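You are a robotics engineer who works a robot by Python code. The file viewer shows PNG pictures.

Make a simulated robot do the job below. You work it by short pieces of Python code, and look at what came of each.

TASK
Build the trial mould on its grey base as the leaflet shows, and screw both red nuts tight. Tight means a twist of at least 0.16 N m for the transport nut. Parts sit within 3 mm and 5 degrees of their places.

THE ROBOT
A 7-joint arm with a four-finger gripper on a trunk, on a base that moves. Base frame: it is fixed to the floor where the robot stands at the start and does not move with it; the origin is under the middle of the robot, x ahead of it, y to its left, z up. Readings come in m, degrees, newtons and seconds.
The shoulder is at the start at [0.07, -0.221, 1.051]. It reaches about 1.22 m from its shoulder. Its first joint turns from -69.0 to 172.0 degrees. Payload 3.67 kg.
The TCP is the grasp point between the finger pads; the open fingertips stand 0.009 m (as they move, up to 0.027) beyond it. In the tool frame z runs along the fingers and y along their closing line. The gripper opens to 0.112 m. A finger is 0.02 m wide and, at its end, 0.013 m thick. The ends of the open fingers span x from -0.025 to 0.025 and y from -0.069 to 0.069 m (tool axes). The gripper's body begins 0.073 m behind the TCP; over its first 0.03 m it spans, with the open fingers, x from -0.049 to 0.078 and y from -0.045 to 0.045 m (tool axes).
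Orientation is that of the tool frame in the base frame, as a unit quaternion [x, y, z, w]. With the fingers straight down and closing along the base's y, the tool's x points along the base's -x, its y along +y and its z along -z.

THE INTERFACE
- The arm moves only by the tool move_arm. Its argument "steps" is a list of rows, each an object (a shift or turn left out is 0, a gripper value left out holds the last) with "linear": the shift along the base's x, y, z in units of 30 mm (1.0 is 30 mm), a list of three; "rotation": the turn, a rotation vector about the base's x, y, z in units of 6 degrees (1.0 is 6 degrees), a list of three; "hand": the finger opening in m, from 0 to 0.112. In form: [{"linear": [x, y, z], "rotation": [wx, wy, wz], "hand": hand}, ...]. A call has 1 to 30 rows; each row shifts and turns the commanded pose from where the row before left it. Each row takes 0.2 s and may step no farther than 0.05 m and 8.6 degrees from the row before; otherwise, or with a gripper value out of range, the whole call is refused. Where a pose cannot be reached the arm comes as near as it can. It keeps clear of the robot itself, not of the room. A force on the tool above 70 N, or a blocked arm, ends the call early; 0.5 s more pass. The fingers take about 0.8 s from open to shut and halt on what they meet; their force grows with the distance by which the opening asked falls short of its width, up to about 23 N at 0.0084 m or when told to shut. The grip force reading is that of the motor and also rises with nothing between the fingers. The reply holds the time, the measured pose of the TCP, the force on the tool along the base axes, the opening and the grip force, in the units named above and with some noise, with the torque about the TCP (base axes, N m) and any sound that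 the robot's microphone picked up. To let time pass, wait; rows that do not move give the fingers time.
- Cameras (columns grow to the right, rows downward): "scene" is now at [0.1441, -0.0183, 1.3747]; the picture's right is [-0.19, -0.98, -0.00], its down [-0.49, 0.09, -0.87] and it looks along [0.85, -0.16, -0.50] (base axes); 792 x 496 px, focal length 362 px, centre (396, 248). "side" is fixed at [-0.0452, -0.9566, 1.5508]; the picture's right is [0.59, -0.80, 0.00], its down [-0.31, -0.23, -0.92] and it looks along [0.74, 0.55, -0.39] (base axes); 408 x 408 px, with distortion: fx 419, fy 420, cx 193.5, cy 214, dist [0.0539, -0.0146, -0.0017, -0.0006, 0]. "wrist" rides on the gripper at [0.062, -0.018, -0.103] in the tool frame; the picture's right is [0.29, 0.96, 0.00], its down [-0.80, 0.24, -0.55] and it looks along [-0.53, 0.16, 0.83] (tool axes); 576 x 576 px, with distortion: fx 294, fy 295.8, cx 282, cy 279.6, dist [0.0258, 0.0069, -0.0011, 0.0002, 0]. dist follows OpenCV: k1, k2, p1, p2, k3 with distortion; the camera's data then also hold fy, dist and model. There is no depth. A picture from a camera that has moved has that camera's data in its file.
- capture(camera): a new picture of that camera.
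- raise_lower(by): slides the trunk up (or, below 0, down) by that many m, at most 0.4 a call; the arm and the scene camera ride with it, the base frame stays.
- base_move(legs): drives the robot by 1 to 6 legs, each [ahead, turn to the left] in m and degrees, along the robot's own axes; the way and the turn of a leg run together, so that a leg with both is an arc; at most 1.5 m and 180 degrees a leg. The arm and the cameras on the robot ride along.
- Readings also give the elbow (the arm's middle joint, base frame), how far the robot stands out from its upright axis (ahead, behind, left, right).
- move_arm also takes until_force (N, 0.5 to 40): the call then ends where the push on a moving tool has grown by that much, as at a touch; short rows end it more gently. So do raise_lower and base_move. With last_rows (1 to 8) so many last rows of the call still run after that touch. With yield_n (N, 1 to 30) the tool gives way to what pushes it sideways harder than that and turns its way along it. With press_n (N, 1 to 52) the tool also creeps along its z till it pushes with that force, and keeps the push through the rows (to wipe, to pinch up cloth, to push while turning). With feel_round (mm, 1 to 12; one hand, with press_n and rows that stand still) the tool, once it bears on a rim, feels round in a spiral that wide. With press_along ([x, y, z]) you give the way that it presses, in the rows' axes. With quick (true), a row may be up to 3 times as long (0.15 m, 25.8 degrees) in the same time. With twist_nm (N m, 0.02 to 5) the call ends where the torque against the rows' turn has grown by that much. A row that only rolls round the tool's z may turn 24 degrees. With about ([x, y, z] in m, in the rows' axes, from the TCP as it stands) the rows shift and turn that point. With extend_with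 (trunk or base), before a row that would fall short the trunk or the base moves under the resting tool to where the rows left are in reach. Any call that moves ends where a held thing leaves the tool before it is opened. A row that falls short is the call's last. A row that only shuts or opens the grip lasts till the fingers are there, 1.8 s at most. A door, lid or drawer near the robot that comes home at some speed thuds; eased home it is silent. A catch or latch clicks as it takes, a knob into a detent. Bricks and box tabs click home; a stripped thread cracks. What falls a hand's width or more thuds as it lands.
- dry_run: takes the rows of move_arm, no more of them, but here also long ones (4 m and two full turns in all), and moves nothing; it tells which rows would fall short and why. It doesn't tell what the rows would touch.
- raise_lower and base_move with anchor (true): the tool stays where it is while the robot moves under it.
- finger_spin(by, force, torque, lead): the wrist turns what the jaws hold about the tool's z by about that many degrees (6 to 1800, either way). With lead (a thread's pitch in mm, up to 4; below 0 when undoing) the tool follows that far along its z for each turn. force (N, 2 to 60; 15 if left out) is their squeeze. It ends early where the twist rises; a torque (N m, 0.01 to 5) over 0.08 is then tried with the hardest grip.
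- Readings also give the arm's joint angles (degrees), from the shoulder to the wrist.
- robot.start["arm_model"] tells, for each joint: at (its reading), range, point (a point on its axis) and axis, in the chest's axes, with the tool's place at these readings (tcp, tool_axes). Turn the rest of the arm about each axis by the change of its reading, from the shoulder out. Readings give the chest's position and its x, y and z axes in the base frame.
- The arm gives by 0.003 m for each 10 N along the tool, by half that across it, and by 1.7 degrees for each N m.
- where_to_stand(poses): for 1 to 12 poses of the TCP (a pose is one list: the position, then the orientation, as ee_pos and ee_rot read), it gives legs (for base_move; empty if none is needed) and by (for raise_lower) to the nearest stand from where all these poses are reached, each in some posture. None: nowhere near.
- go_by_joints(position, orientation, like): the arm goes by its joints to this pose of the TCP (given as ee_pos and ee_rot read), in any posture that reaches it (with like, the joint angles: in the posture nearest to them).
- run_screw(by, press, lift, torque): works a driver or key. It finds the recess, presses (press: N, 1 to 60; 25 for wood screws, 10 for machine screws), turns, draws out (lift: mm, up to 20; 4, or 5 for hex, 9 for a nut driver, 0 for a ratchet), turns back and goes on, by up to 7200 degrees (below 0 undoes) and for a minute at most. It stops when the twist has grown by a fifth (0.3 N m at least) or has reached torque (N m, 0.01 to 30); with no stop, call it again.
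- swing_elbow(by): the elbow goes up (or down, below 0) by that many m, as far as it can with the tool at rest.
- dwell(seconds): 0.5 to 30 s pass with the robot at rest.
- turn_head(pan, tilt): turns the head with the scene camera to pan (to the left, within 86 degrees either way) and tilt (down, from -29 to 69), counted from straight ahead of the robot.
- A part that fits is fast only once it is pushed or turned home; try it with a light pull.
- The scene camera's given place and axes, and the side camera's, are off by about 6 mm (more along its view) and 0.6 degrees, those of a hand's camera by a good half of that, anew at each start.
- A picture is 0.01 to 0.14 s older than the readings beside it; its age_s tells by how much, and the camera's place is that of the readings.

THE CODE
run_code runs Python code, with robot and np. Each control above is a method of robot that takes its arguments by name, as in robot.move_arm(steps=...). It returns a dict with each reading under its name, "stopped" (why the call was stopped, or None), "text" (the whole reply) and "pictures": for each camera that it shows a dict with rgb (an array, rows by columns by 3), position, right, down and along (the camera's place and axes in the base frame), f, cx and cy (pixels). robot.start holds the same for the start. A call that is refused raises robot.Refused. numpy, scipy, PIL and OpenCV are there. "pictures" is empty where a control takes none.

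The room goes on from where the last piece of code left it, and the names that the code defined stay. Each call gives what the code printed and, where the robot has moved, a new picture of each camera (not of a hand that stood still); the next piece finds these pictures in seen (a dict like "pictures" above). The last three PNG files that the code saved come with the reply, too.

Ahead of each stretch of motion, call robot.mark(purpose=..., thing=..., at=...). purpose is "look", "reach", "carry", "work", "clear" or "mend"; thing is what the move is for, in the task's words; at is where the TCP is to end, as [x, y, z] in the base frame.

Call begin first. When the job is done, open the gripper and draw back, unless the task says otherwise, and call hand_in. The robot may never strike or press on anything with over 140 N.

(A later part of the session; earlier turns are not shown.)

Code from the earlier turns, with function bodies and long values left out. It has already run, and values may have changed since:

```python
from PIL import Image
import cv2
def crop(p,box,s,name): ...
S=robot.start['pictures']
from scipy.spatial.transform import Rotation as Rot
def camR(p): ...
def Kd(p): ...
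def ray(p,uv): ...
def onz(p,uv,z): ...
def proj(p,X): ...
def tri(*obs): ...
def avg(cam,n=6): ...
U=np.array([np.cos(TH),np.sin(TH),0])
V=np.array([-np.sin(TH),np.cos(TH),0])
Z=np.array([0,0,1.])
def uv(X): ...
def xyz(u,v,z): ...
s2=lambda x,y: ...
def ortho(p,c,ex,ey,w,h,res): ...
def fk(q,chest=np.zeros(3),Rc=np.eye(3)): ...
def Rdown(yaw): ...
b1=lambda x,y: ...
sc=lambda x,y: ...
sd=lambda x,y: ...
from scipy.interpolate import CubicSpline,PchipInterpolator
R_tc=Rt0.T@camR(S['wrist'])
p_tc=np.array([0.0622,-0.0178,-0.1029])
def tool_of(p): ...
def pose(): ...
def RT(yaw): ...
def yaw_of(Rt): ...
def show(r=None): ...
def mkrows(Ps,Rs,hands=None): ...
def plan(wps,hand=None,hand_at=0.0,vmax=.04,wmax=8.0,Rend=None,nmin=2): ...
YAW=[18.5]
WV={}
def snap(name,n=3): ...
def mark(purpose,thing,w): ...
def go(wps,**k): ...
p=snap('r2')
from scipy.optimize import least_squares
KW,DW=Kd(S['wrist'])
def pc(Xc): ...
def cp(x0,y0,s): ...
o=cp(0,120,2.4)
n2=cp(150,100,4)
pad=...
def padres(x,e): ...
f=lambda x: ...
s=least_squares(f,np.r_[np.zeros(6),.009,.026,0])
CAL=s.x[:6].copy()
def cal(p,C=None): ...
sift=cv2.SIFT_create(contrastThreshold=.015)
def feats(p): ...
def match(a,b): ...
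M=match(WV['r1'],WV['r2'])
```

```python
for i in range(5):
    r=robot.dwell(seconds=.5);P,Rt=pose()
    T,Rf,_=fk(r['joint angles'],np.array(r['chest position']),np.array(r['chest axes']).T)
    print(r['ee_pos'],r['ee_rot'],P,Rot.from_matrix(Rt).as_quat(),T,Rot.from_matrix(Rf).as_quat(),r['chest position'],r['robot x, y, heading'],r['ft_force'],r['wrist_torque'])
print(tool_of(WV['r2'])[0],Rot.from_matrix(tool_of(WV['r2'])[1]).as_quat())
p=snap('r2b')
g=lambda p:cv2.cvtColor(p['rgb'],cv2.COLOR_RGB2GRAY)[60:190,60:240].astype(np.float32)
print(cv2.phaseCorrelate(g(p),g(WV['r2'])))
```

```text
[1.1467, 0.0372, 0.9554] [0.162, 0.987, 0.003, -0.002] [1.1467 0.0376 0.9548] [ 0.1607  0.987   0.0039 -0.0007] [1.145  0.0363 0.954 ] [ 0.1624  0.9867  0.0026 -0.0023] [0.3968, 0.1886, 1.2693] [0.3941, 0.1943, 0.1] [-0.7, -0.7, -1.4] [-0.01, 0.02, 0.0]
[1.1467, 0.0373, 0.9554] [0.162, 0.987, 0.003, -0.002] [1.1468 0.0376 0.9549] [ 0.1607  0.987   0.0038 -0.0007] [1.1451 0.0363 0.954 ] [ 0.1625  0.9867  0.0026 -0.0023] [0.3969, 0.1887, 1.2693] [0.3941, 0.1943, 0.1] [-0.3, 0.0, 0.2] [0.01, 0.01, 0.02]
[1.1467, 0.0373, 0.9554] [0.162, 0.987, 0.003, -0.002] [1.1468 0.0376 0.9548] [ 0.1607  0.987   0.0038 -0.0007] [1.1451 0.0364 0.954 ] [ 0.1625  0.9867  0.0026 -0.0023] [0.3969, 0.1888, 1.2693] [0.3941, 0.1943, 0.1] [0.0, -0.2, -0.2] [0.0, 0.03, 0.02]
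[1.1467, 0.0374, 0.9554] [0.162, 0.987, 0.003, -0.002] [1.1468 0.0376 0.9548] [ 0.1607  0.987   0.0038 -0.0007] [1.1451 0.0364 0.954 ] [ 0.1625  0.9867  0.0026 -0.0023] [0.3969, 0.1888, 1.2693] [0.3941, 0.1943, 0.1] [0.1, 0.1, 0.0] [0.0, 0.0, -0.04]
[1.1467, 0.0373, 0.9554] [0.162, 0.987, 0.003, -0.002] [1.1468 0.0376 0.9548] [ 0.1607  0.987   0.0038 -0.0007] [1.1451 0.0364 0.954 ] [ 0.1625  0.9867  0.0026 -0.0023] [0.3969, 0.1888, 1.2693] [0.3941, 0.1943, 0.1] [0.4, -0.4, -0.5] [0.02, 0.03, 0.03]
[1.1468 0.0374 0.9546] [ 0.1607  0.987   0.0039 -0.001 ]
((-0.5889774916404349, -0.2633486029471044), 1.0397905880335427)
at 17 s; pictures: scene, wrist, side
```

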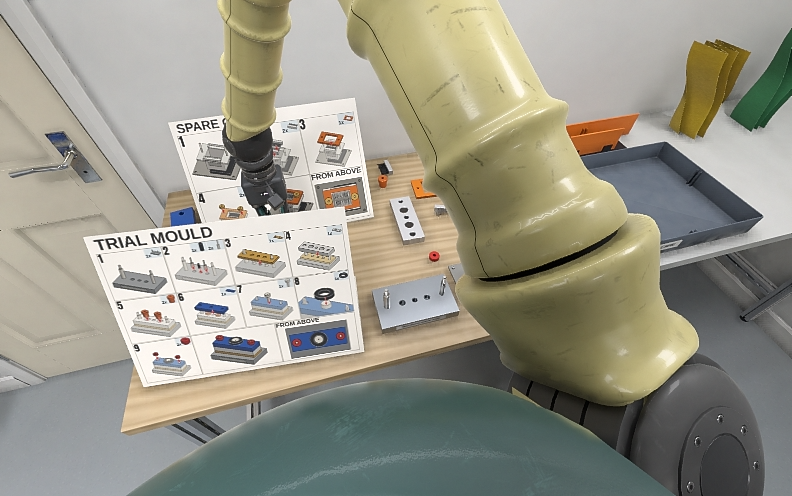

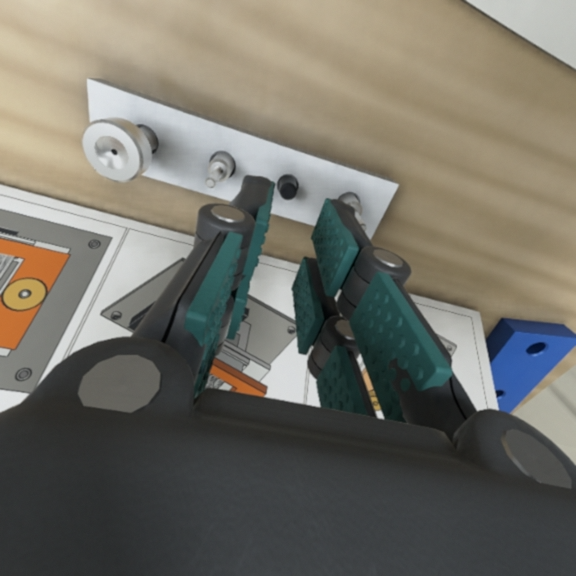

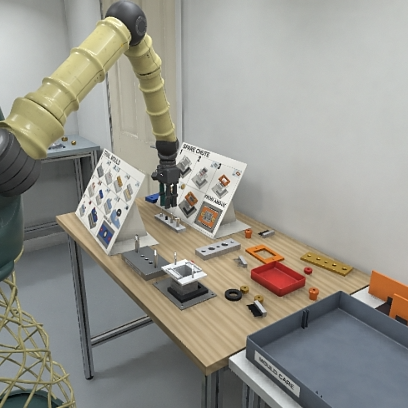

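```python
def planar_match(a,b,c,ex,ey,w,h,res,maskf=None,nmax=200,q=.03,win=21):
    A=cv2.cvtColor(ortho(a,c,ex,ey,w,h,res),cv2.COLOR_RGB2GRAY);B=cv2.cvtColor(ortho(b,c,ex,ey,w,h,res),cv2.COLOR_RGB2GRAY)
    def hp(I):
        I=I.astype(np.float32);L=cv2.GaussianBlur(I,(0,0),8);return np.clip(128+150*(cv2.GaussianBlur(I,(0,0),1.2)-L)/(L+10),0,255).astype(np.uint8)
    A2,B2=hp(A),hp(B)
    k=cv2.goodFeaturesToTrack(A2,nmax,q,10,blockSize=7)
    k2,st,_=cv2.calcOpticalFlowPyrLK(A2,B2,k,None,winSize=(win,win),maxLevel=1)
    out=[]
    for i,j,s in zip(k[:,0],k2[:,0],st[:,0]):
        if not s: continue
        pa=cv2.getRectSubPix(A2,(win,win),tuple(map(float,i))).astype(float);pb=cv2.getRectSubPix(B2,(win,win),tuple(map(float,j))).astype(float)
        if np.corrcoef(pa.ravel(),pb.ravel())[0,1]<.95: continue
        X=lambda t:np.array(c)+(t[0]-w/2)*res*np.array(ex)+(t[1]-h/2)*res*np.array(ey)
        out.append((proj(a,X(i))[0],proj(b,X(j))[0]))
    return out
a,b=cal(WV['r1']),cal(WV['r2b'])
sl=(U*.142+Z*.257);sl/=np.linalg.norm(sl)
M=planar_match(a,b,xyz(1.15,.42,.92),-V,-sl,700,300,.0005,q=.005)
c1=cp(140,70,5);c2=cp(70+.59,60+.26,4)
man={'rackFR':(c1(85,92),c2(64,69)),'rackFL':(c1(1083,441),c2(1318,494)),'sprue':(c1(185,315),c2(173,363)),'coreR':(c1(468,409),c2(559,487)),'black':(c1(711,454),c2(870,521))}
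for k,m in man.items():
    X,e=tri((a,m[0]),(b,m[1]));print(k,uv(X),e,proj(b,X)[0]-m[1])
for m in M:
    X,e=tri((a,m[0]),(b,m[1]));print(m[1].round(),uv(X),e,proj(b,X)[0]-m[1])
```

```text
rackFR [1.0456 0.286  0.8681] [0.0006, 0.0006] [0.3034 1.4903]
rackFL [1.0463 0.4654 0.8712] [0.0008, 0.0008] [-0.8395  1.2776]
sprue [1.066  0.3138 0.9037] [0.0007, 0.0007] [0.8025 1.5003]
coreR [1.0675 0.3584 0.9007] [0.0002, 0.0002] [0.3993 0.2975]
black [1.0681 0.4004 0.8736] [0.0003, 0.0003] [-0.4033  0.14  ]
[242. 368.] [1.1641 0.3995 0.9325] [0.0001, 0.0001] [-0.1746 -0.006 ]
[116. 319.] [1.1569 0.3201 0.9194] [0.0002, 0.0002] [0.3655 0.1753]
[103. 313.] [1.1558 0.3126 0.9186] [0.0003, 0.0003] [0.4181 0.2179]
[110. 237.] [1.1321 0.2967 0.8731] [0.0003, 0.0003] [0.4019 0.3436]
[267. 370.] [1.1629 0.415  0.931 ] [0.0002, 0.0002] [-0.3492  0.0155]
[251. 362.] [1.1616 0.4041 0.9281] [0.0001, 0.0001] [-0.1825 -0.0019]
[261. 379.] [1.1659 0.4118 0.9363] [0.0001, 0.0001] [-0.1929  0.0046]
[268. 361.] [1.1604 0.4144 0.9265] [0.0002, 0.0002] [-0.3319  0.0148]
[127. 229.] [1.1271 0.3041 0.8653] [0.0003, 0.0003] [0.3549 0.3071]
[ 79. 387.] [1.1379 0.3256 0.9772] [0.0059, 0.0059] [-16.9293  -3.2872]
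[117. 308.] [1.154  0.3185 0.9138] [0.0002, 0.0002] [0.3494 0.1782]
at 17 s; pictures: none, as the robot has not moved
```

```python
TR=[]  # tracks: list of (name,[(view,uv)],sigma)
for k,m in man.items(): TR.append((k,[('r1',m[0]),('r2b',m[1])],.3))
for m in M:
    if tri((a,m[0]),(b,m[1]))[1][0]<.001: TR.append((None,[('r1',m[0]),('r2b',m[1])],.15))
def solve_cal(verbose=True):
    global CAL,PADX
    views=sorted({v for t in TR for v,_ in t[1]})
    TP={v:tool_of(WV[v]) for v in views}
    N=[[np.r_[cv2.undistortPoints(np.array([[u]],float),KW,DW)[0,0],1] for v,u in t[1]] for t in TR]
    def res(x,out=False):
        Rc=Rot.from_rotvec(x[3:6]).as_matrix()@R_tc
        C={v:(P+Rt@(p_tc+x[:3]),Rt@Rc) for v,(P,Rt) in TP.items()}
        rr=[];Xs=[]
        for t,ns in zip(TR,N):
            A=np.zeros((3,3));bb=np.zeros(3)
            for (v,u),n in zip(t[1],ns):
                d=C[v][1]@n;d/=np.linalg.norm(d);Mm=np.eye(3)-np.outer(d,d);w=1/max(.1,C[v][0][2]-.89)**2;A+=Mm*w;bb+=Mm@C[v][0]*w
            X=np.linalg.solve(A,bb);e=np.array([pc((X-C[v][0])@C[v][1])[0]-u for v,u in t[1]]).ravel()
            rr.append(e/t[2]);Xs.append((t[0],X,e))
        if out: return Xs
        return np.r_[np.concatenate(rr),padres(x,x[6:])/.6,x[:3]/.004,x[3:6]/.008,(x[6]-.009)/.0005,(x[7]-.026)/.002,x[8]/.0007]
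    s=least_squares(res,np.r_[CAL,.009,.026,0],x_scale=.001,loss='soft_l1')
    CAL=s.x[:6].copy();PADX=s.x[6:]
    print('cal',s.x,'sd',np.sqrt(np.diag(np.linalg.inv(s.jac.T@s.jac))),'pad rms',padres(s.x,s.x[6:]).std())
    Xs=res(s.x,True);print('rms',np.concatenate([e for _,_,e in Xs]).std())
    for n,X,e in Xs:
        if n and verbose: print(n,uv(X),e.round(2))
    return {n:X for n,X,e in Xs if n}
PT=solve_cal()
```

```text
cal [-0.0042 -0.0008  0.0029 -0.0021  0.009   0.0017  0.0089  0.0268  0.0005] sd [0.0003 0.0002 0.0007 0.0006 0.001  0.0023 0.0005 0.0008 0.0002] pad rms 0.5704713796733415
rms 0.08809465373168501
rackFR [1.0439 0.2866 0.8699] [-0.   -0.02  0.    0.01]
rackFL [1.0446 0.4651 0.8723] [ 0.2  -0.36 -0.13  0.19]
sprue [1.0639 0.315  0.9072] [-0.13 -0.32  0.1   0.19]
coreR [1.0638 0.3596 0.9105] [-0.04 -0.03  0.03  0.02]
black [1.0643 0.3995 0.8834] [-0.17  0.06  0.09 -0.03]
at 17 s; pictures: none, as the robot has not moved
```

```python
def gridimg(p,u,v,z,half=.02,res=.0001,step=.005):
    n=int(round(2*half/res));I=ortho(p,xyz(u,v,z),-V,-U,n,n,res).copy()
    for k in np.arange(-half,half+1e-9,step):
        i=int(round(n/2+k/res))
        for j in np.arange(-half,half+1e-9,step):
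            cv2.drawMarker(I,(i,int(round(n/2+j/res))),(255,0,255) if abs(k)+abs(j)>1e-6 else (0,255,0),cv2.MARKER_CROSS,7,1)
    return I
def gam(I,g=.6): return (255*(I/255.)**g).astype(np.uint8)
def circ(c,r,n=48,ex=None,ey=None):
    t=np.linspace(0,2*np.pi,n,endpoint=False)[:,None];return np.array(c)+r*np.cos(t)*(U if ex is None else ex)+r*np.sin(t)*(V if ey is None else ey)
def over(p,curves,box,s,name=None,g=1.0):
    im=Image.fromarray(gam(p['rgb'],g)).crop(box);I=np.array(im.resize((int(im.width*s),int(im.height*s)),Image.BICUBIC))
    cols=[(255,0,0),(0,255,0),(255,255,0),(0,255,255),(255,0,255)]
    for i,c in enumerate(curves):
        for q in proj(p,c):
            cv2.circle(I,(int(round((q[0]+.5-box[0])*s-.5)),int(round((q[1]+.5-box[1])*s-.5))),1,cols[i%5],-1)
    if name: Image.fromarray(I).save(name)
    return I
a,b=cal(WV['r1']),cal(WV['r2b'])
Image.fromarray(gam(np.vstack([np.hstack([gridimg(p,1.064,v,.871) for v in (.4385,.399,.3595)]) for p in (a,b)]))).save('a.png')
over(b,[circ(xyz(1.064,.399,.871),.0065),circ(xyz(1.064,.399,.883),.005),circ(xyz(1.0638,.3596,.871),.0075),circ(xyz(1.0638,.3596,.89),.006),circ(xyz(1.0638,.3596,.9105),.003)],(195,140,315,210),11,'b.png',.6);
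```

```text
at 17 s; pictures: a.png, b.png
```

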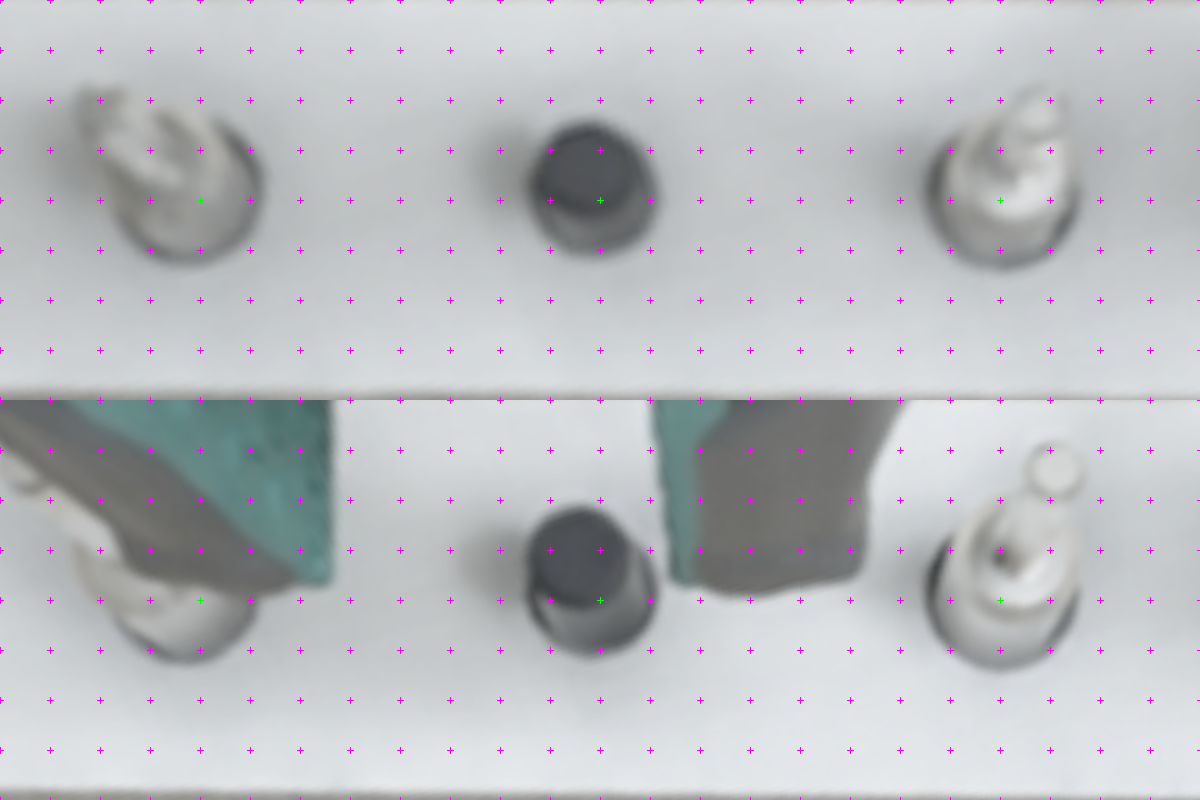

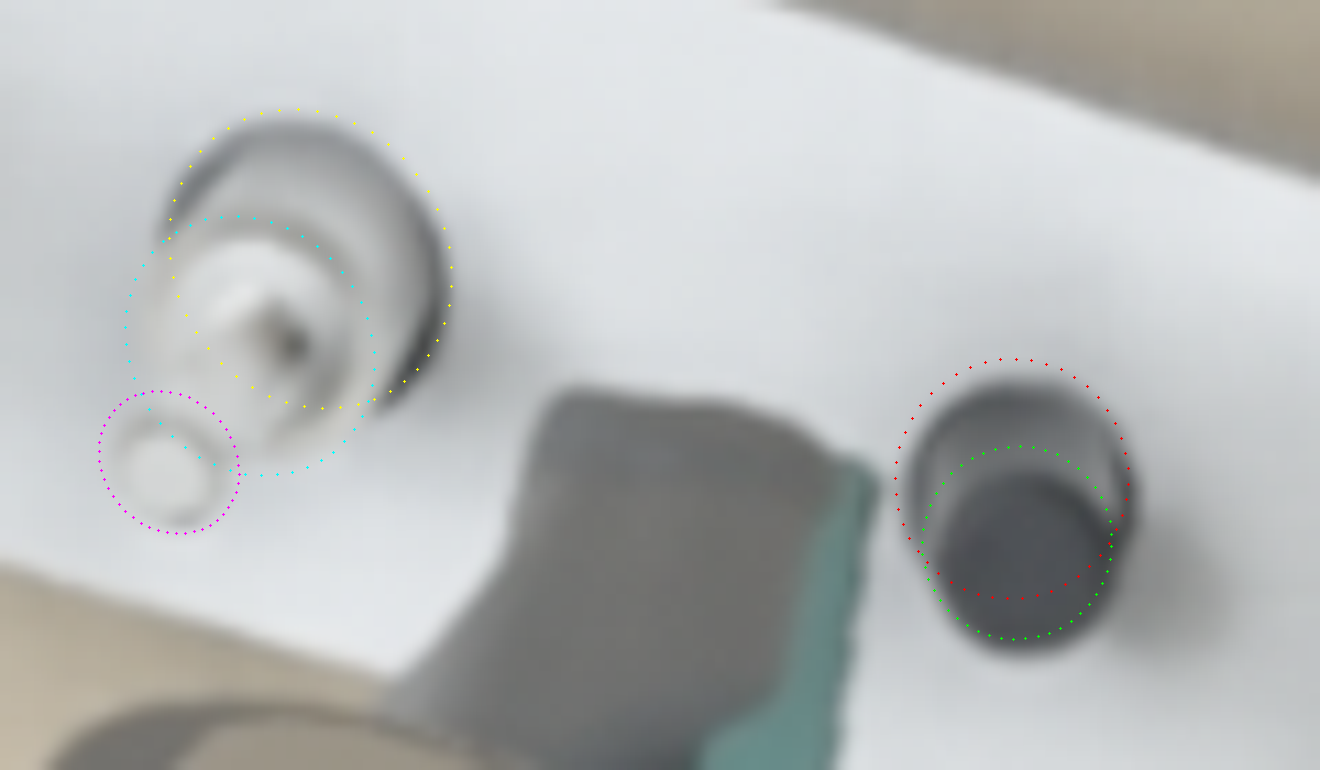

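```python
w=(1.0798,.3997,.9005,0)
mark('reach','black pin',w)
r=go([w],vmax=.014)
p=snap('r3');show()
b=cal(p)
over(b,[circ(xyz(1.0648,.3997,.871),.0065),circ(xyz(1.0648,.3997,.883),.005),circ(xyz(1.0646,.3594,.871),.0075),circ(xyz(1.0646,.3594,.889),.006),circ(xyz(1.0646,.3594,.9105),.0025)],(150,150,390,300),5,'b.png',.7);
```

```text
TCP uvz [1.0813 0.401  0.9011] yaw 0.06 zaxis [-0.0005 -0.0046 -1.    ]
{'stopped': None, 'time_s': 18.8, 'ft_force': [-0.1, 0.1, 0.4], 'wrist_torque': [0.01, -0.01, -0.02], 'opening': 0.0223, 'gripper_force': 0.1, 'joint angles': [124.7, 0.5, 7.9, 99.5, -16.1, -26.6, 37.3], 'elbow': [0.9172, -0.0296, 1.5382]} ["joints allow a turn about the tool's z of: [130.0, -250.0]"]
TCP uvz [1.0813 0.401  0.9011] yaw 0.06 zaxis [-0.0005 -0.0046 -1.    ]
at 19 s; pictures: scene, wrist, side, b.png
```

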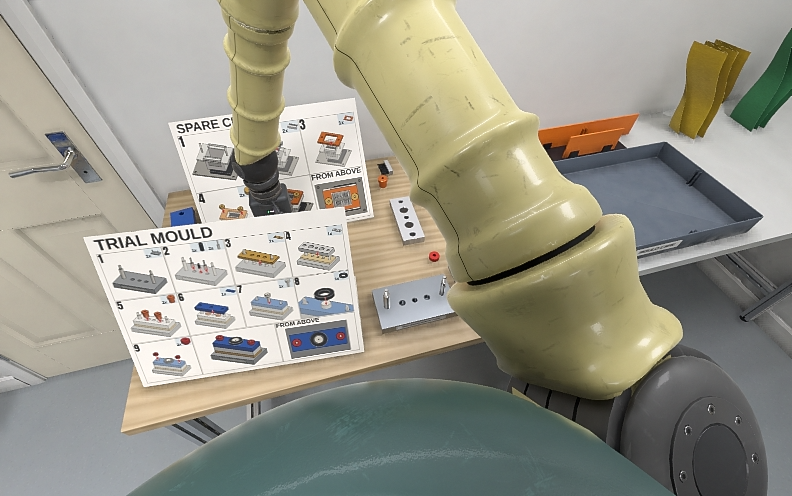

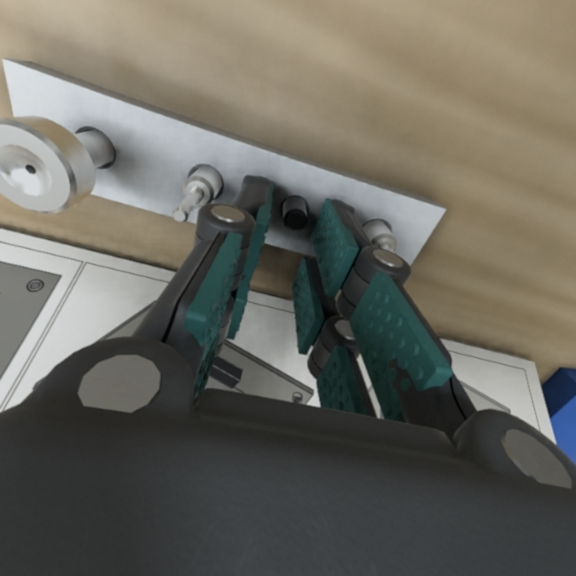

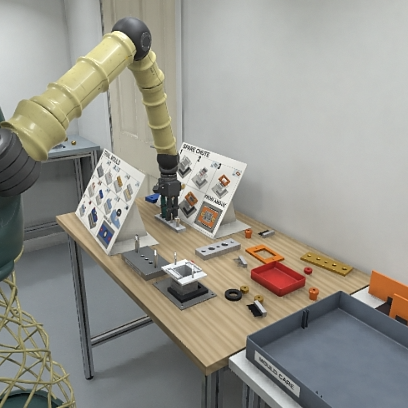

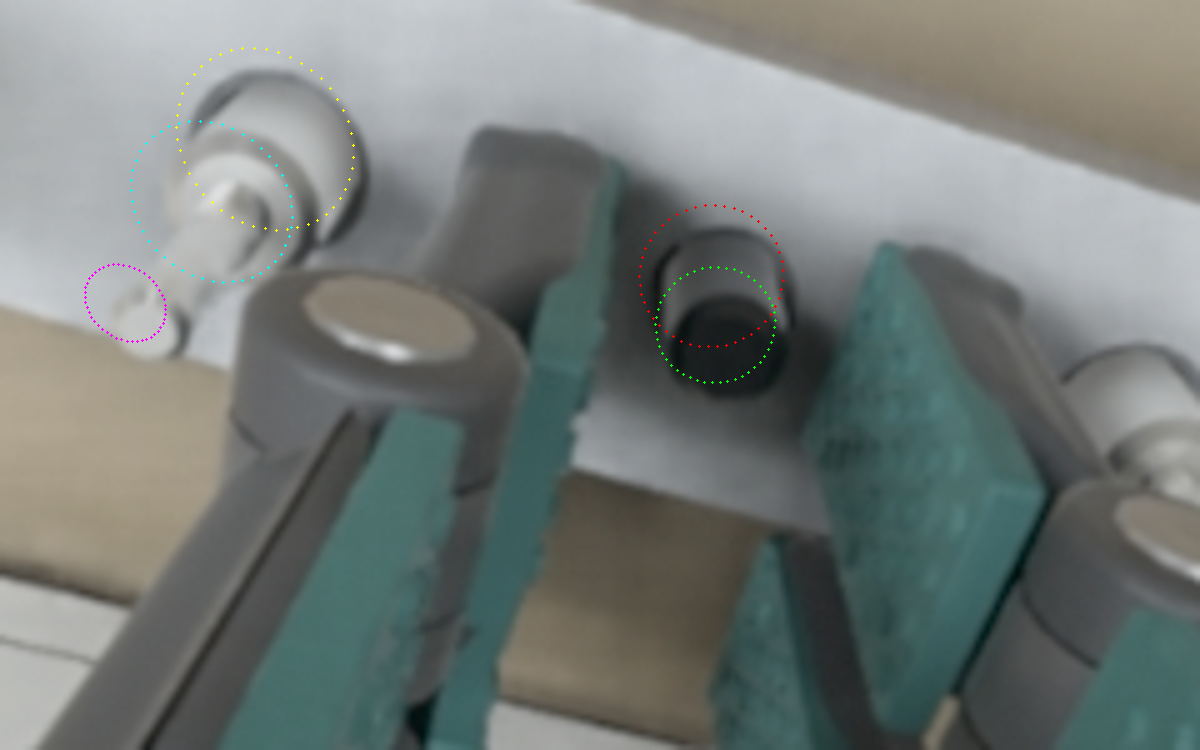

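```python
print(r['ee_pos'],uv(np.array(r['ee_pos'])),r['ee_rot'],uv(Rot.from_quat(r['ee_rot']).as_matrix()[:,2]),r['chest position'],r['chest axes'])
T,Rf,_=fk(r['joint angles'],np.array([0.3969,0.1888,1.2693]),np.array(r['chest axes']).T);print(uv(T),uv(Rf[:,2]))
for q in ([139.3,2.7,10.3,103.4,-14.5,-37.7,36.6],[130.0,1.5,8.6,101.7,-14.7,-29.6,36.1],[124.7,0.5,7.9,99.5,-16.1,-26.6,37.3]):
    T,Rf,_=fk(q,np.array([0.3969,0.1888,1.2693]));print('fk',uv(T),uv(Rf[:,2]))
a,b=cal(WV['r2b']),cal(WV['r3'])
M23=planar_match(a,b,xyz(1.15,.42,.908),-V,-sl,1000,400,.0004,q=.002,nmax=600)
M13=planar_match(cal(WV['r1']),b,xyz(1.15,.42,.908),-V,-sl,700,300,.0005,q=.002,nmax=600)
M23t=planar_match(a,b,xyz(1.03,.42,.860),-V,-U,700,400,.0005,q=.001,nmax=600,win=41)
print(len(M23),len(M13),len(M23t))
for m in M23+M23t:
    X,e=tri((a,m[0]),(b,m[1]));print(m[1].round(),uv(X),e,proj(b,X)[0]-m[1])
crop(WV['r3'],(0,40,230,320),4,'a.png');crop(WV['r3'],(346,160,576,440),4,'b.png');crop(WV['r2b'],(0,170,576,420),2.5,'c.png')
```

```text
[1.1513, 0.0349, 0.9001] [1.0807 0.3984 0.9001] [0.161, 0.987, -0.003, -0.001] [-0.001  -0.0062 -1.    ] [0.3968, 0.1887, 1.2696] [[1.0, 0.0037, -0.0001], [-0.0037, 1.0, 0.0003], [0.0001, -0.0003, 1.0]]
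[1.0794 0.3987 0.8995] [-0.0011 -0.007  -1.    ]
fk [1.0694 0.3974 1.0593] [-0.0024 -0.0027 -1.    ]
fk [1.0758 0.3953 0.9546] [-0.0035  0.0048 -1.    ]
fk [1.0798 0.3958 0.8996] [-0.0009 -0.0073 -1.    ]
numpy/lib/_function_base_impl.py:3065: RuntimeWarning: invalid value encountered in divide
  c /= stddev[:, None]
numpy/lib/_function_base_impl.py:3066: RuntimeWarning: invalid value encountered in divide
  c /= stddev[None, :]
57 71 28
[-188.  519.] [1.1814 0.2829 0.96  ] [0.0079, 0.0079] [17.5304 19.418 ]
[-130.  260.] [1.1244 0.2539 0.9008] [0.0025, 0.0025] [5.4062 6.4132]
[-135.  271.] [1.1238 0.2587 0.9068] [0.0024, 0.0024] [5.6384 6.3086]
[-187.  474.] [1.1512 0.2878 0.9561] [0.0024, 0.0024] [9.6931 4.9032]
[-241.  662.] [1.1303 0.3185 0.9873] [0.004, 0.004] [-40.3068   3.1363]
[-237.  611.] [1.1385 0.3143 0.9814] [0.0022, 0.0022] [15.2672  3.2489]
[-94. 354.] [1.1497 0.2723 0.9184] [0.0016, 0.0016] [4.0524 3.137 ]
[-157.  361.] [1.1388 0.2718 0.931 ] [0.0021, 0.0021] [6.4752 4.8583]
[-138.  309.] [1.1183 0.2803 0.9277] [0.0029, 0.0029] [8.122  8.2623]
[ 59. 276.] [1.128  0.3005 0.8785] [0.0011, 0.0011] [-1.8911 -1.6455]
[-168.  366.] [1.1405 0.2728 0.9339] [0.0045, 0.0045] [11.7622 11.5602]
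[-144.  345.] [1.1343 0.2704 0.9265] [0.0, 0.0] [-0.0089 -0.0109]
[441. 339.] [1.1231 0.52   0.8619] [0.0013, 0.0013] [ 1.9548 -0.8832]
[-165.  386.] [1.0983 0.3052 0.9586] [0.0059, 0.0059] [-47.6621 -11.9272]
[-248.  643.] [1.176  0.2979 0.9803] [0.0045, 0.0045] [21.4171  7.1916]
[551. 417.] [1.1557 0.6131 0.8783] [0.0018, 0.0018] [-2.4873  1.4091]
[249. 302.] [1.1179 0.3946 0.8785] [0.0017, 0.0017] [3.0832 1.0813]
[465. 388.] [1.1712 0.5827 0.8492] [0.0046, 0.0046] [ 6.5151 -1.2196]
[542. 383.] [1.1445 0.6128 0.8594] [0.0018, 0.0018] [-2.3059  1.5198]
[450. 351.] [1.1263 0.5256 0.8678] [0.0012, 0.0012] [ 1.9433 -0.85  ]
[-151.  332.] [1.1211 0.2775 0.9312] [0.0007, 0.0007] [-2.7066 -1.6932]
[-182.  405.] [1.1137 0.2982 0.9554] [0.0019, 0.0019] [-11.2258  -4.2914]
[560. 368.] [1.1233 0.6083 0.862 ] [0.0005, 0.0005] [ 0.8183 -0.4498]
[533. 363.] [1.1189 0.5774 0.8698] [0.0003, 0.0003] [ 0.5113 -0.289 ]
[417. 345.] [1.1192 0.4926 0.8791] [0.0008, 0.0008] [ 1.4541 -0.588 ]
[ 30. 289.] [1.133  0.2925 0.8865] [0.001, 0.001] [-2.0308 -1.6662]
[-111.  502.] [1.1603 0.3    0.9576] [0.0005, 0.0005] [-2.1413 -0.6425]
[-281.  563.] [1.1317 0.3085 0.9777] [0.0046, 0.0046] [27.3236 12.7118]
[415. 353.] [1.1231 0.4928 0.8816] [0.0006, 0.0006] [ 1.113  -0.4369]
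[458. 379.] [1.1686 0.5779 0.8436] [0.0045, 0.0045] [ 6.1392 -1.2555]
[ 87. 266.] [1.1235 0.3096 0.8716] [0.001, 0.001] [-1.7387 -1.5614]
[446. 342.] [1.1239 0.5243 0.8626] [0.0013, 0.0013] [ 1.9645 -0.8922]
[ 78. 262.] [1.1234 0.3047 0.8704] [0.001, 0.001] [-1.7225 -1.6037]
[-171.  368.] [1.1354 0.2804 0.9396] [0.0064, 0.0064] [14.595  18.8154]
[420. 369.] [1.1271 0.4952 0.889 ] [0.0007, 0.0007] [ 1.3221 -0.4757]
[546. 406.] [1.1517 0.6106 0.873 ] [0.0017, 0.0017] [-2.3359  1.3743]
[552. 411.] [1.152  0.6129 0.8761] [0.0016, 0.0016] [-2.2097  1.2551]
[628. 617.] [1.1839 0.6068 0.9597] [0.0027, 0.0027] [7.5436 0.1929]
[-214.  566.] [1.1321 0.3123 0.9766] [0.0001, 0.0001] [ 1.3621 -0.0469]
[403. 338.] [1.1255 0.4921 0.8678] [0.0007, 0.0007] [ 1.0803 -0.4294]
[524. 369.] [1.1224 0.57   0.8742] [0.0004, 0.0004] [ 0.5971 -0.3194]
[400. 346.] [1.1276 0.4891 0.873 ] [0.0008, 0.0008] [ 1.2769 -0.462 ]
[-141.  397.] [1.0806 0.3413 0.9968] [0.0228, 0.0228] [-416.912   386.5103]
[-168.  375.] [1.1141 0.2958 0.9492] [0.0004, 0.0004] [1.9756 1.1322]
[542. 391.] [1.1503 0.6157 0.8618] [0.0021, 0.0021] [-2.7027  1.7848]
[ 32. 277.] [1.1303 0.2899 0.8806] [0.001, 0.001] [-1.9411 -1.7064]
[-203.  498.] [1.157  0.2967 0.9693] [0.0139, 0.0139] [ 4.9775 58.0935]
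[554. 405.] [1.146  0.6099 0.8755] [0.0012, 0.0012] [-1.7304  0.9693]
[533. 405.] [1.1537 0.6013 0.8735] [0.0019, 0.0019] [-2.5597  1.5221]
[632. 576.] [1.0903 0.4853 0.9774] [0.001, 0.001] [ 5.6459 -0.6802]
[ 61. 240.] [1.1208 0.2903 0.8587] [0.0014, 0.0014] [-2.2385 -2.3182]
[530. 394.] [1.1518 0.6041 0.8653] [0.0022, 0.0022] [-2.7502  1.774 ]
[526. 380.] [1.1473 0.6039 0.8575] [0.0021, 0.0021] [-2.6403  1.8018]
[527. 380.] [1.1269 0.5723 0.8782] [0.0002, 0.0002] [ 0.3967 -0.2044]
[526. 380.] [1.1374 0.5889 0.8669] [0.001, 0.001] [-1.3546  0.8089]
[528. 387.] [1.1495 0.6039 0.8615] [0.0021, 0.0021] [-2.6845  1.7786]
[147. 263.] [1.1157 0.3376 0.869 ] [0.0005, 0.0005] [-0.7281 -0.6057]
[759. -72.] [0.9528 0.5048 0.8647] [0.0014, 0.0014] [ 2.9109 -7.4123]
[-208.  -94.] [1.027  0.2699 0.8923] [0.0011, 0.0011] [-2.1879 -6.7557]
[ 782. -104.] [0.9837 0.4635 0.9266] [0.0117, 0.0117] [68.5702 40.7964]
[893. -91.] [0.9991 0.4173 0.9685] [0.006, 0.006] [ 213.3013 -231.8842]
[443. 210.] [1.0453 0.4597 0.8811] [0.0006, 0.0006] [ 1.0015 -1.2775]
[862. -82.] [0.9957 0.4247 0.9604] [0.0055, 0.0055] [ 121.8826 -144.139 ]
[766. -62.] [0.9693 0.4959 0.8872] [0.0069, 0.0069] [ 5.7355 29.2808]
[737. -78.] [0.9841 0.4415 0.9299] [0.0037, 0.0037] [ 23.0231 -43.8407]
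[745.  12.] [0.9763 0.4911 0.8944] [0.003, 0.003] [ 12.0076 -17.9283]
[738. -78.] [0.9553 0.495  0.8685] [0.0011, 0.0011] [ 1.8704 -5.7623]
[ 60. 240.] [1.1203 0.2903 0.8596] [0.0015, 0.0015] [-2.2873 -2.3652]
[-231. -169.] [1.0158 0.3998 1.0215] [0.0088, 0.0088] [203.8234 295.1839]
[795. -93.] [0.9983 0.4149 0.9647] [0.0057, 0.0057] [ 129.9884 -179.0565]
[147. 258.] [1.0151 0.3828 1.0348] [0.0148, 0.0148] [113.0958 -84.8712]
[318. 167.] [1.0058 0.3638 1.1178] [0.0031, 0.0031] [-0.6031 -8.9312]
[175. 115.] [1.0459 0.3416 0.8566] [0.001, 0.001] [-0.4389 -2.7273]
[153. 108.] [1.0493 0.3248 0.8342] [0.0013, 0.0013] [-0.5641 -3.1252]
[122.  96.] [1.0464 0.3175 0.8497] [0.001, 0.001] [-0.463  -2.8844]
[388. 187.] [1.0429 0.433  0.8823] [0.0006, 0.0006] [ 1.0014 -1.3654]
[199. 129.] [1.0493 0.3503 0.8482] [0.0012, 0.0012] [-0.7921 -2.9546]
[415. 196.] [1.0437 0.4472 0.8776] [0.0007, 0.0007] [ 1.0502 -1.4326]
[754. -44.] [0.9565 0.5118 0.8631] [0.0007, 0.0007] [ 0.992  -2.9496]
[431. 199.] [1.0419 0.4512 0.8834] [0.0006, 0.0006] [ 1.0324 -1.4336]
[401. 192.] [1.043  0.4389 0.8819] [0.0006, 0.0006] [ 0.9873 -1.3602]
[277. 153.] [1.0211 0.3827 1.0228] [0.0015, 0.0015] [ -2.9725 -25.8909]
[149. 207.] [1.0843 0.3362 0.869 ] [0.0014, 0.0014] [-2.2662 -2.6429]
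[96. 83.] [1.0442 0.3113 0.8577] [0.0009, 0.0009] [-0.4422 -2.7858]
[424. 241.] [1.0617 0.4608 0.8792] [0.0005, 0.0005] [-0.8426  0.9057]
at 19 s; pictures: a.png, b.png, c.png
```

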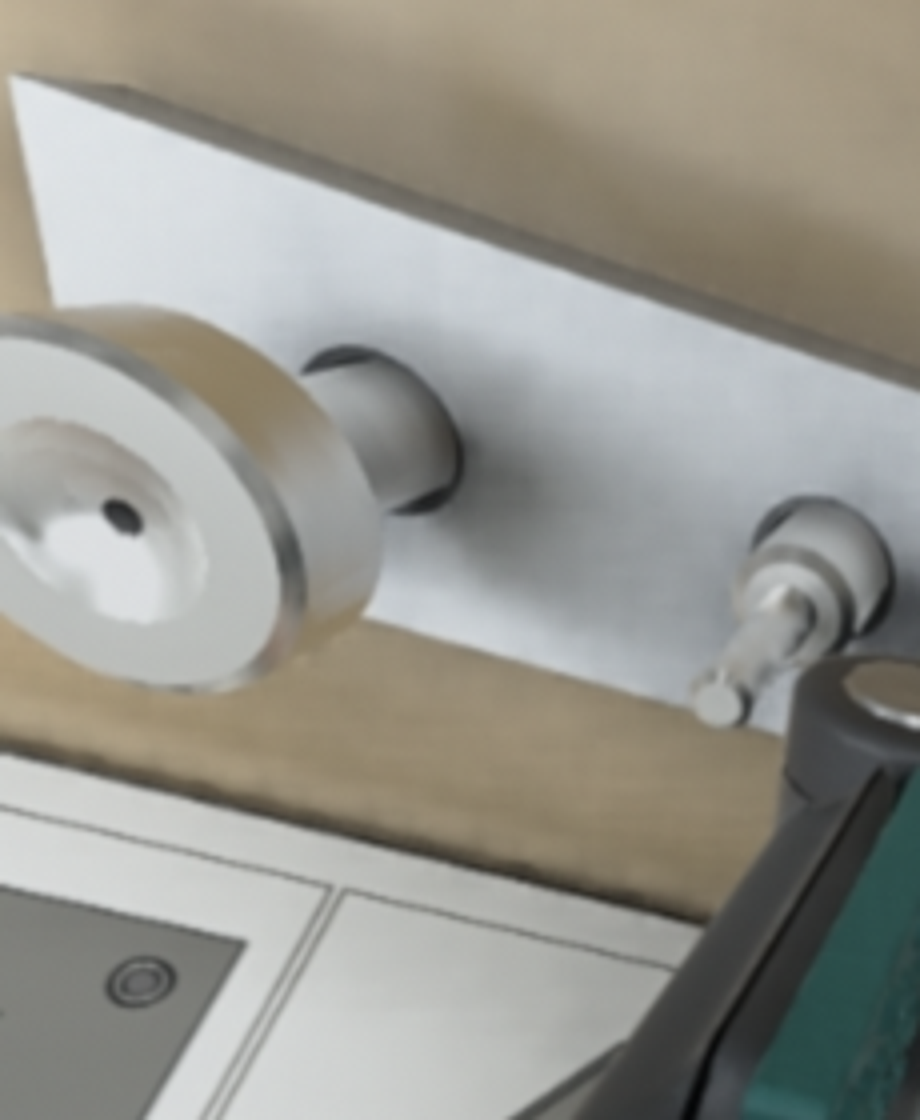

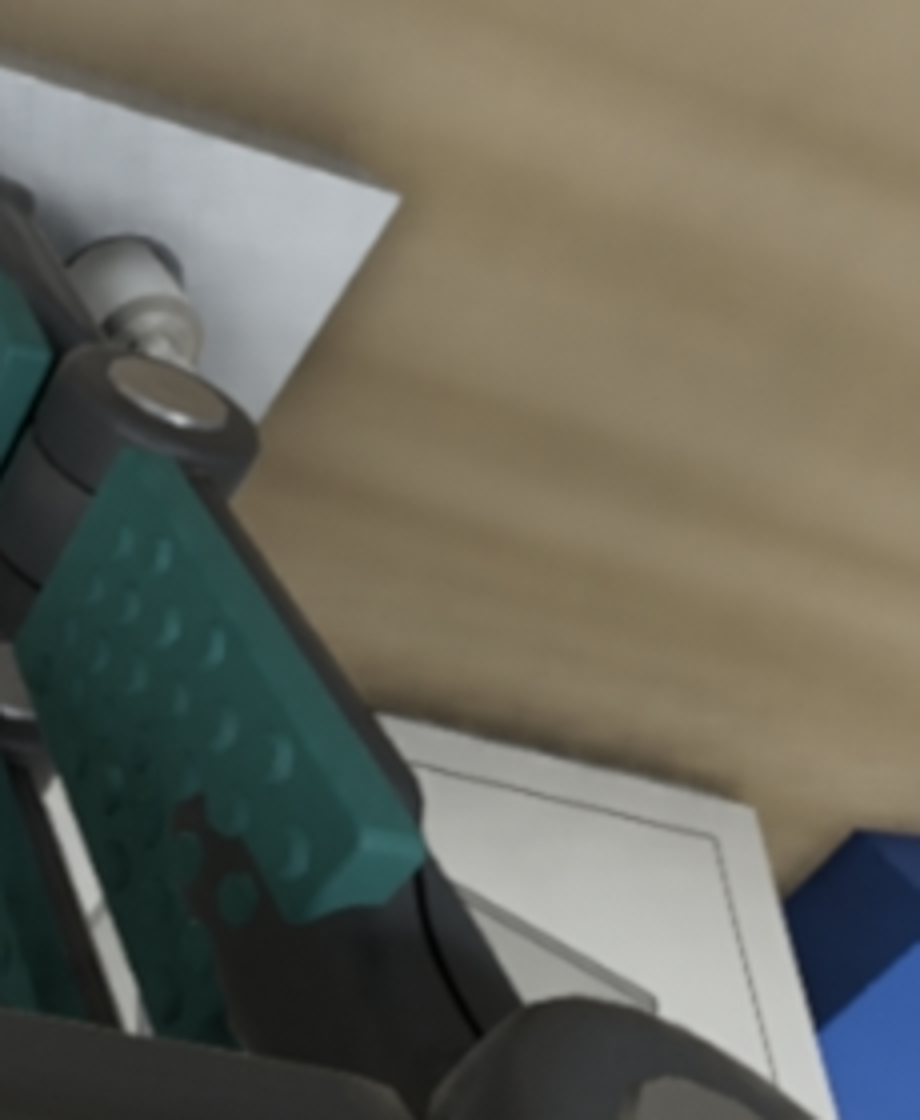

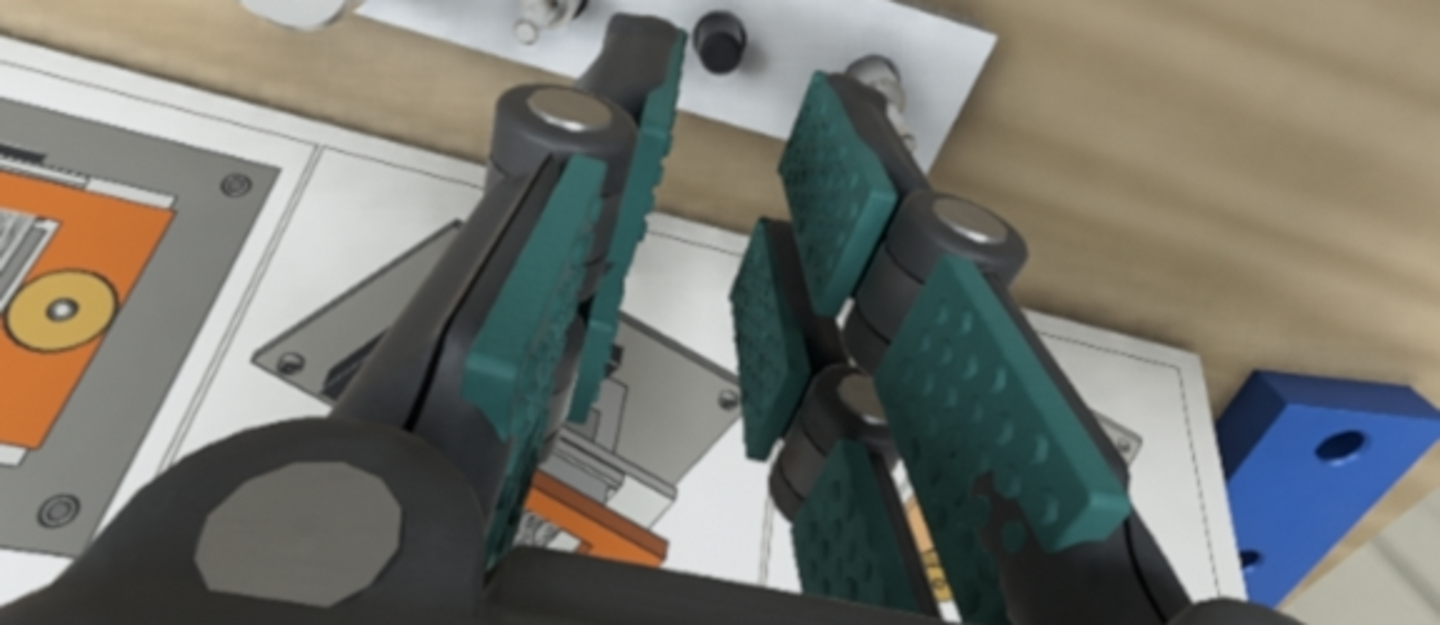

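```python
c3=cp(0,40,4);c4=cp(346,160,4);c5=cp(0,170,2.5);c6=cp(150,150,5)
add={'rackFR':c3(10,74),'rackFL':c4(403,198),'sprue':c3(122,516),'coreR':c3(720,704),'black':c6(729,349)}
for t in TR:
    if t[0] in add and len(t[1])==2: t[1].append(('r3',add[t[0]]))
for n,x,y in [('screw',c5(236,185),c3(141,980)),('gc',c5(279,168),c3(245,941)),('lc',c5(1197,355),c4(751,807)),('li',c5(1181,366),c4(716,837)),('bc',c5(1256,371),c4(858,831))]:
    TR.append((n,[('r2b',x),('r3',y)],.4))
def ba(TR,prior,sp=.001,sr=.003,calprior=None,verbose=True):
    views=sorted({v for t in TR for v,_ in t[1]});nv=len(views)
    X0=np.array([tri(*[(cal(WV[v]),u) for v,u in t[1]])[0] for t in TR])
    oi=np.array([i for i,t in enumerate(TR) for _ in t[1]]);ov=np.array([views.index(v) for t in TR for v,_ in t[1]]);ou=np.array([u for t in TR for _,u in t[1]]);osg=np.array([t[2] for t in TR for _ in t[1]])
    def poses(x):
        d=x[9:9+6*nv].reshape(nv,6)
        return [(prior[v][0]+d[i,:3],Rot.from_rotvec(d[i,3:]).as_matrix()@prior[v][1]) for i,v in enumerate(views)]
    def rep(x):
        Rc=Rot.from_rotvec(x[3:6]).as_matrix()@R_tc;ps=poses(x)
        C=np.array([P+Rt@(p_tc+x[:3]) for P,Rt in ps]);RR=np.array([Rt@Rc for P,Rt in ps]);X=x[9+6*nv:].reshape(-1,3)
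        return pc(np.einsum('ni,nij->nj',X[oi]-C[ov],RR[ov]))-ou
    def res(x):
        d=x[9:9+6*nv].reshape(nv,6)
        return np.r_[(rep(x)/osg[:,None]).ravel(),padres(x,x[6:9])/.6,x[:3]/.004,x[3:6]/.006,(x[6]-.009)/.0005,(x[7]-.026)/.002,x[8]/.0007,d[:,:3].ravel()/sp,d[:,3:].ravel()/sr]
    s=least_squares(res,np.r_[CAL,.009,.026,0,np.zeros(6*nv),X0.ravel()],x_scale=.001)
    print('cal',s.x[:9],'cost',s.cost,'rms',rep(s.x).std())
    ps=dict(zip(views,poses(s.x)))
    if verbose:
        for v in views: print(v,uv(ps[v][0]),uv(ps[v][1][:,2]),'%.2f'%yaw_of(ps[v][1]),'d',uv(ps[v][0]-prior[v][0]))
    X=s.x[9+6*nv:].reshape(-1,3)
    if verbose:
        for t,x in zip(TR,X):
            if t[0]: print('  ',t[0],uv(x))
    return s.x[:9],ps,{t[0]:x for t,x in zip(TR,X) if t[0]}
print('camera prior');o1=ba(TR,{v:tool_of(WV[v]) for v in WV})
CH=np.array([0.3969,0.1888,1.2694]);RCH=Rot.from_euler('z',.0037).as_matrix()
JQ={'r1':[139.3,2.7,10.3,103.4,-14.5,-37.7,36.6],'r2b':[130.0,1.5,8.6,101.7,-14.7,-29.6,36.1],'r3':[124.7,0.5,7.9,99.5,-16.1,-26.6,37.3]}
print('fk prior');o2=ba(TR,{v:fk(q,CH,RCH)[:2] for v,q in JQ.items()})
```

```text
camera prior
cal [-0.0032 -0.0009  0.0036 -0.0033 -0.0013  0.0017  0.0089  0.0263  0.0004] cost 18.66133230712415 rms 0.13280824228464752
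r1 [1.0694 0.4026 1.0603] [-0.0006 -0.0013 -1.    ] 0.05 d [-0.0004  0.0002 -0.    ]
r2b [1.0764 0.4003 0.9548] [-0.0028  0.0058 -1.    ] -0.03 d [0.0008 0.0007 0.    ]
r3 [1.0808 0.4001 0.9011] [-0.0004 -0.0041 -1.    ] 0.06 d [-0.0004 -0.0009 -0.    ]
   rackFR [1.0454 0.2878 0.8705]
   rackFL [1.0465 0.4661 0.8711]
   sprue [1.065  0.3158 0.9074]
   coreR [1.0646 0.3605 0.9118]
   black [1.0654 0.4001 0.8847]
   screw [1.1332 0.2921 0.8834]
   gc [1.13   0.2993 0.8761]
   lc [1.1215 0.5819 0.8661]
   li [1.1251 0.575  0.8707]
   bc [1.1258 0.6124 0.8596]
fk prior
cal [-0.0033 -0.001   0.0035 -0.0036 -0.0005  0.0016  0.0089  0.0264  0.0004] cost 18.301021873733223 rms 0.13377361540654614
r1 [1.0687 0.4006 1.0596] [-0.0023 -0.0018 -1.    ] -0.07 d [-0.0003  0.0005  0.0002]
r2b [1.0755 0.3983 0.954 ] [-0.004   0.0043 -1.    ] -0.15 d [-0.      0.0002 -0.0007]
r3 [1.0798 0.398  0.9002] [-0.0009 -0.0069 -1.    ] -0.04 d [ 0.0003 -0.0006  0.0005]
   rackFR [1.044  0.2859 0.8702]
   rackFL [1.0456 0.4644 0.8696]
   sprue [1.0638 0.3138 0.9068]
   coreR [1.0635 0.3584 0.9109]
   black [1.0644 0.3981 0.8835]
   screw [1.1317 0.2901 0.883 ]
   gc [1.1285 0.2972 0.8757]
   lc [1.1213 0.5808 0.864 ]
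   li [1.1248 0.5738 0.8687]
   bc [1.1257 0.6116 0.8572]
at 19 s; pictures: none, as the robot has not moved
```

```python
CAL=o1[0][:6].copy()
def plan(wps,hand=None,hand_at=0.0,vmax=.04,wmax=8.0,gain=.6,nmin=2,start=None,tilt=None):
    P,Rt=pose() if start is None else start
    y0=yaw_of(Rt);y0+=360*round((YAW[0]-y0)/360)
    W=np.array([list(uv(P))+[y0]]+[list(w) for w in wps],float)
    d=np.maximum(np.linalg.norm(np.diff(W[:,:3],axis=0),axis=1)/vmax,abs(np.diff(W[:,3]))/wmax)+1e-6
    s=np.r_[0,np.cumsum(d)];f=PchipInterpolator(s,W)
    ss=np.linspace(0,s[-1],600);D=f(ss)
    c=np.r_[0,np.cumsum(np.maximum(np.linalg.norm(np.diff(D[:,:3],axis=0),axis=1)/vmax,abs(np.diff(D[:,3]))/wmax))]
    n=nmin
    while True:
        k=np.arange(n);w=np.minimum(1,np.minimum(k+1,n-k)/2.6)
        if w.sum()>=c[-1]: break
        n+=1
    t=np.r_[0,np.cumsum(w)]/w.sum()
    Q=f(np.interp(t*c[-1],c,ss));Q[0]=W[0];Q[-1]=W[-1]
    e0=Rot.from_matrix(Rt@RT(y0).T).as_rotvec()*gain
    e1=np.zeros(3) if tilt is None else np.array(tilt)
    Ps=[xyz(*q[:3]) for q in Q];Rs=[Rot.from_rotvec(e0*(1-a)+e1*a).as_matrix()@RT(q[3]) for q,a in zip(Q,t)]
    return mkrows(Ps,Rs,[hand if a>=hand_at else None for a in t]),Q
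LAST={}
def go(wps,**k):
    mk={a:k.pop(a) for a in list(k) if a in('until_force',)}
    rows,Q=plan(wps,**k)
    for i in range(0,len(rows),30):
        d=robot.dry_run(steps=rows[i:i+30])
        if 'every row is in reach' not in d['text']:
            print('DRY:',d['text']); raise RuntimeError('dry run')
        r=robot.move_arm(steps=rows[i:i+30],**mk)
        if r['stopped']: break
    YAW[0]=wps[-1][3]
    show(r);return r
def show(r=None):
    P,Rt=pose()
    print('TCP uvz',uv(P),'yaw %.2f'%yaw_of(Rt),'zaxis',uv(Rt[:,2])[:2])
    if r:
        LAST['r']=r;Re=Rot.from_quat(r['ee_rot']).as_matrix()
        print(' ee uvz',uv(np.array(r['ee_pos'])),'yaw %.2f'%yaw_of(Re),'zaxis',uv(Re[:,2])[:2],'F',uv(np.array(r['ft_force'])).round(1),'T',uv(np.array(r['wrist_torque'])).round(2))
        print(' ',{k:r.get(k) for k in ('stopped','time_s','opening','gripper_force','joint angles')},[l for l in r['text'].split('\n') if not any(l.startswith(k) for k in robot.start.keys())])
def snap(name,n=3):
    p=avg('wrist',n);p['read']={k:v for k,v in LAST.get('r',{}).items() if k!='pictures'};WV[name]=p;return p
def grip(w):
    r=robot.move_arm(steps=[{'hand':w}]);show(r);return r
def rel(d,n=3,hand=None,**k):
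    w=np.minimum(np.arange(n)+1,n-np.arange(n)).clip(max=2.6);w=w/w.sum()
    rows=[{'linear':[float(x) for x in xyz(*d)*a/.03]} for a in w]
    if hand is not None:
        for x in rows: x['hand']=hand
    r=robot.move_arm(steps=rows,**k);show(r);return r
def toolview(p):
    q=dict(p);Rc=Rot.from_rotvec(CAL[3:6]).as_matrix()@R_tc
    q['position']=p_tc+CAL[:3];q['right'],q['down'],q['along']=Rc.T;return q
EX,EY=np.eye(3)[:2]
def tcirc(x,y,z,r,n=48): return circ((x,y,z),r,n,EX,EY)
mark('reach','black pin',(1.0808,.4,.901))
r=grip(0.0);p=snap('r4')
over(toolview(p),[tcirc(.0154,0,.0164,.005),tcirc(.0154,0,.0303,.0065)],(220,150,380,290),6,'a.png',.6)
mark('carry','black pin',(1.0808,.4,.94))
if .005<r['opening']<.012:
    r=rel((0,0,.06),5);p=snap('r5')
    over(toolview(p),[tcirc(.0154,0,.0164,.005),tcirc(.0154,0,.0364,.005)],(220,150,380,290),6,'b.png',.6)
```

```text
TCP uvz [1.0801 0.4006 0.9016] yaw -0.05 zaxis [ 0.0012 -0.0036]
 ee uvz [1.0791 0.3992 0.8997] yaw -0.03 zaxis [-0.001  -0.0062] F [ 0.6 -0.1  0.7] T [-0.01  0.03  0.02]
  {'stopped': None, 'time_s': 19.3, 'opening': 0.01, 'gripper_force': 23.1, 'joint angles': [124.8, 0.5, 7.9, 99.6, -16.1, -26.5, 37.3]} ['mean force: [0.3, -0.08, 0.22]', "joints allow a turn about the tool's z of: [130.0, -250.0]"]
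TCP uvz [1.0813 0.3986 0.9605] yaw 0.03 zaxis [-0.0008 -0.0053]
 ee uvz [1.0803 0.4001 0.9606] yaw -0.03 zaxis [-0.003  -0.0066] F [ 0.4  0.3 -1.3] T [-0.02 -0.01  0.01]
  {'stopped': None, 'time_s': 20.8, 'opening': 0.0098, 'gripper_force': 22.5, 'joint angles': [130.2, 1.3, 8.5, 101.2, -15.2, -30.6, 36.5]} ["joints allow a turn about the tool's z of: [120.0, -250.0]"]
at 21 s; pictures: scene, wrist, side, a.png, b.png
```

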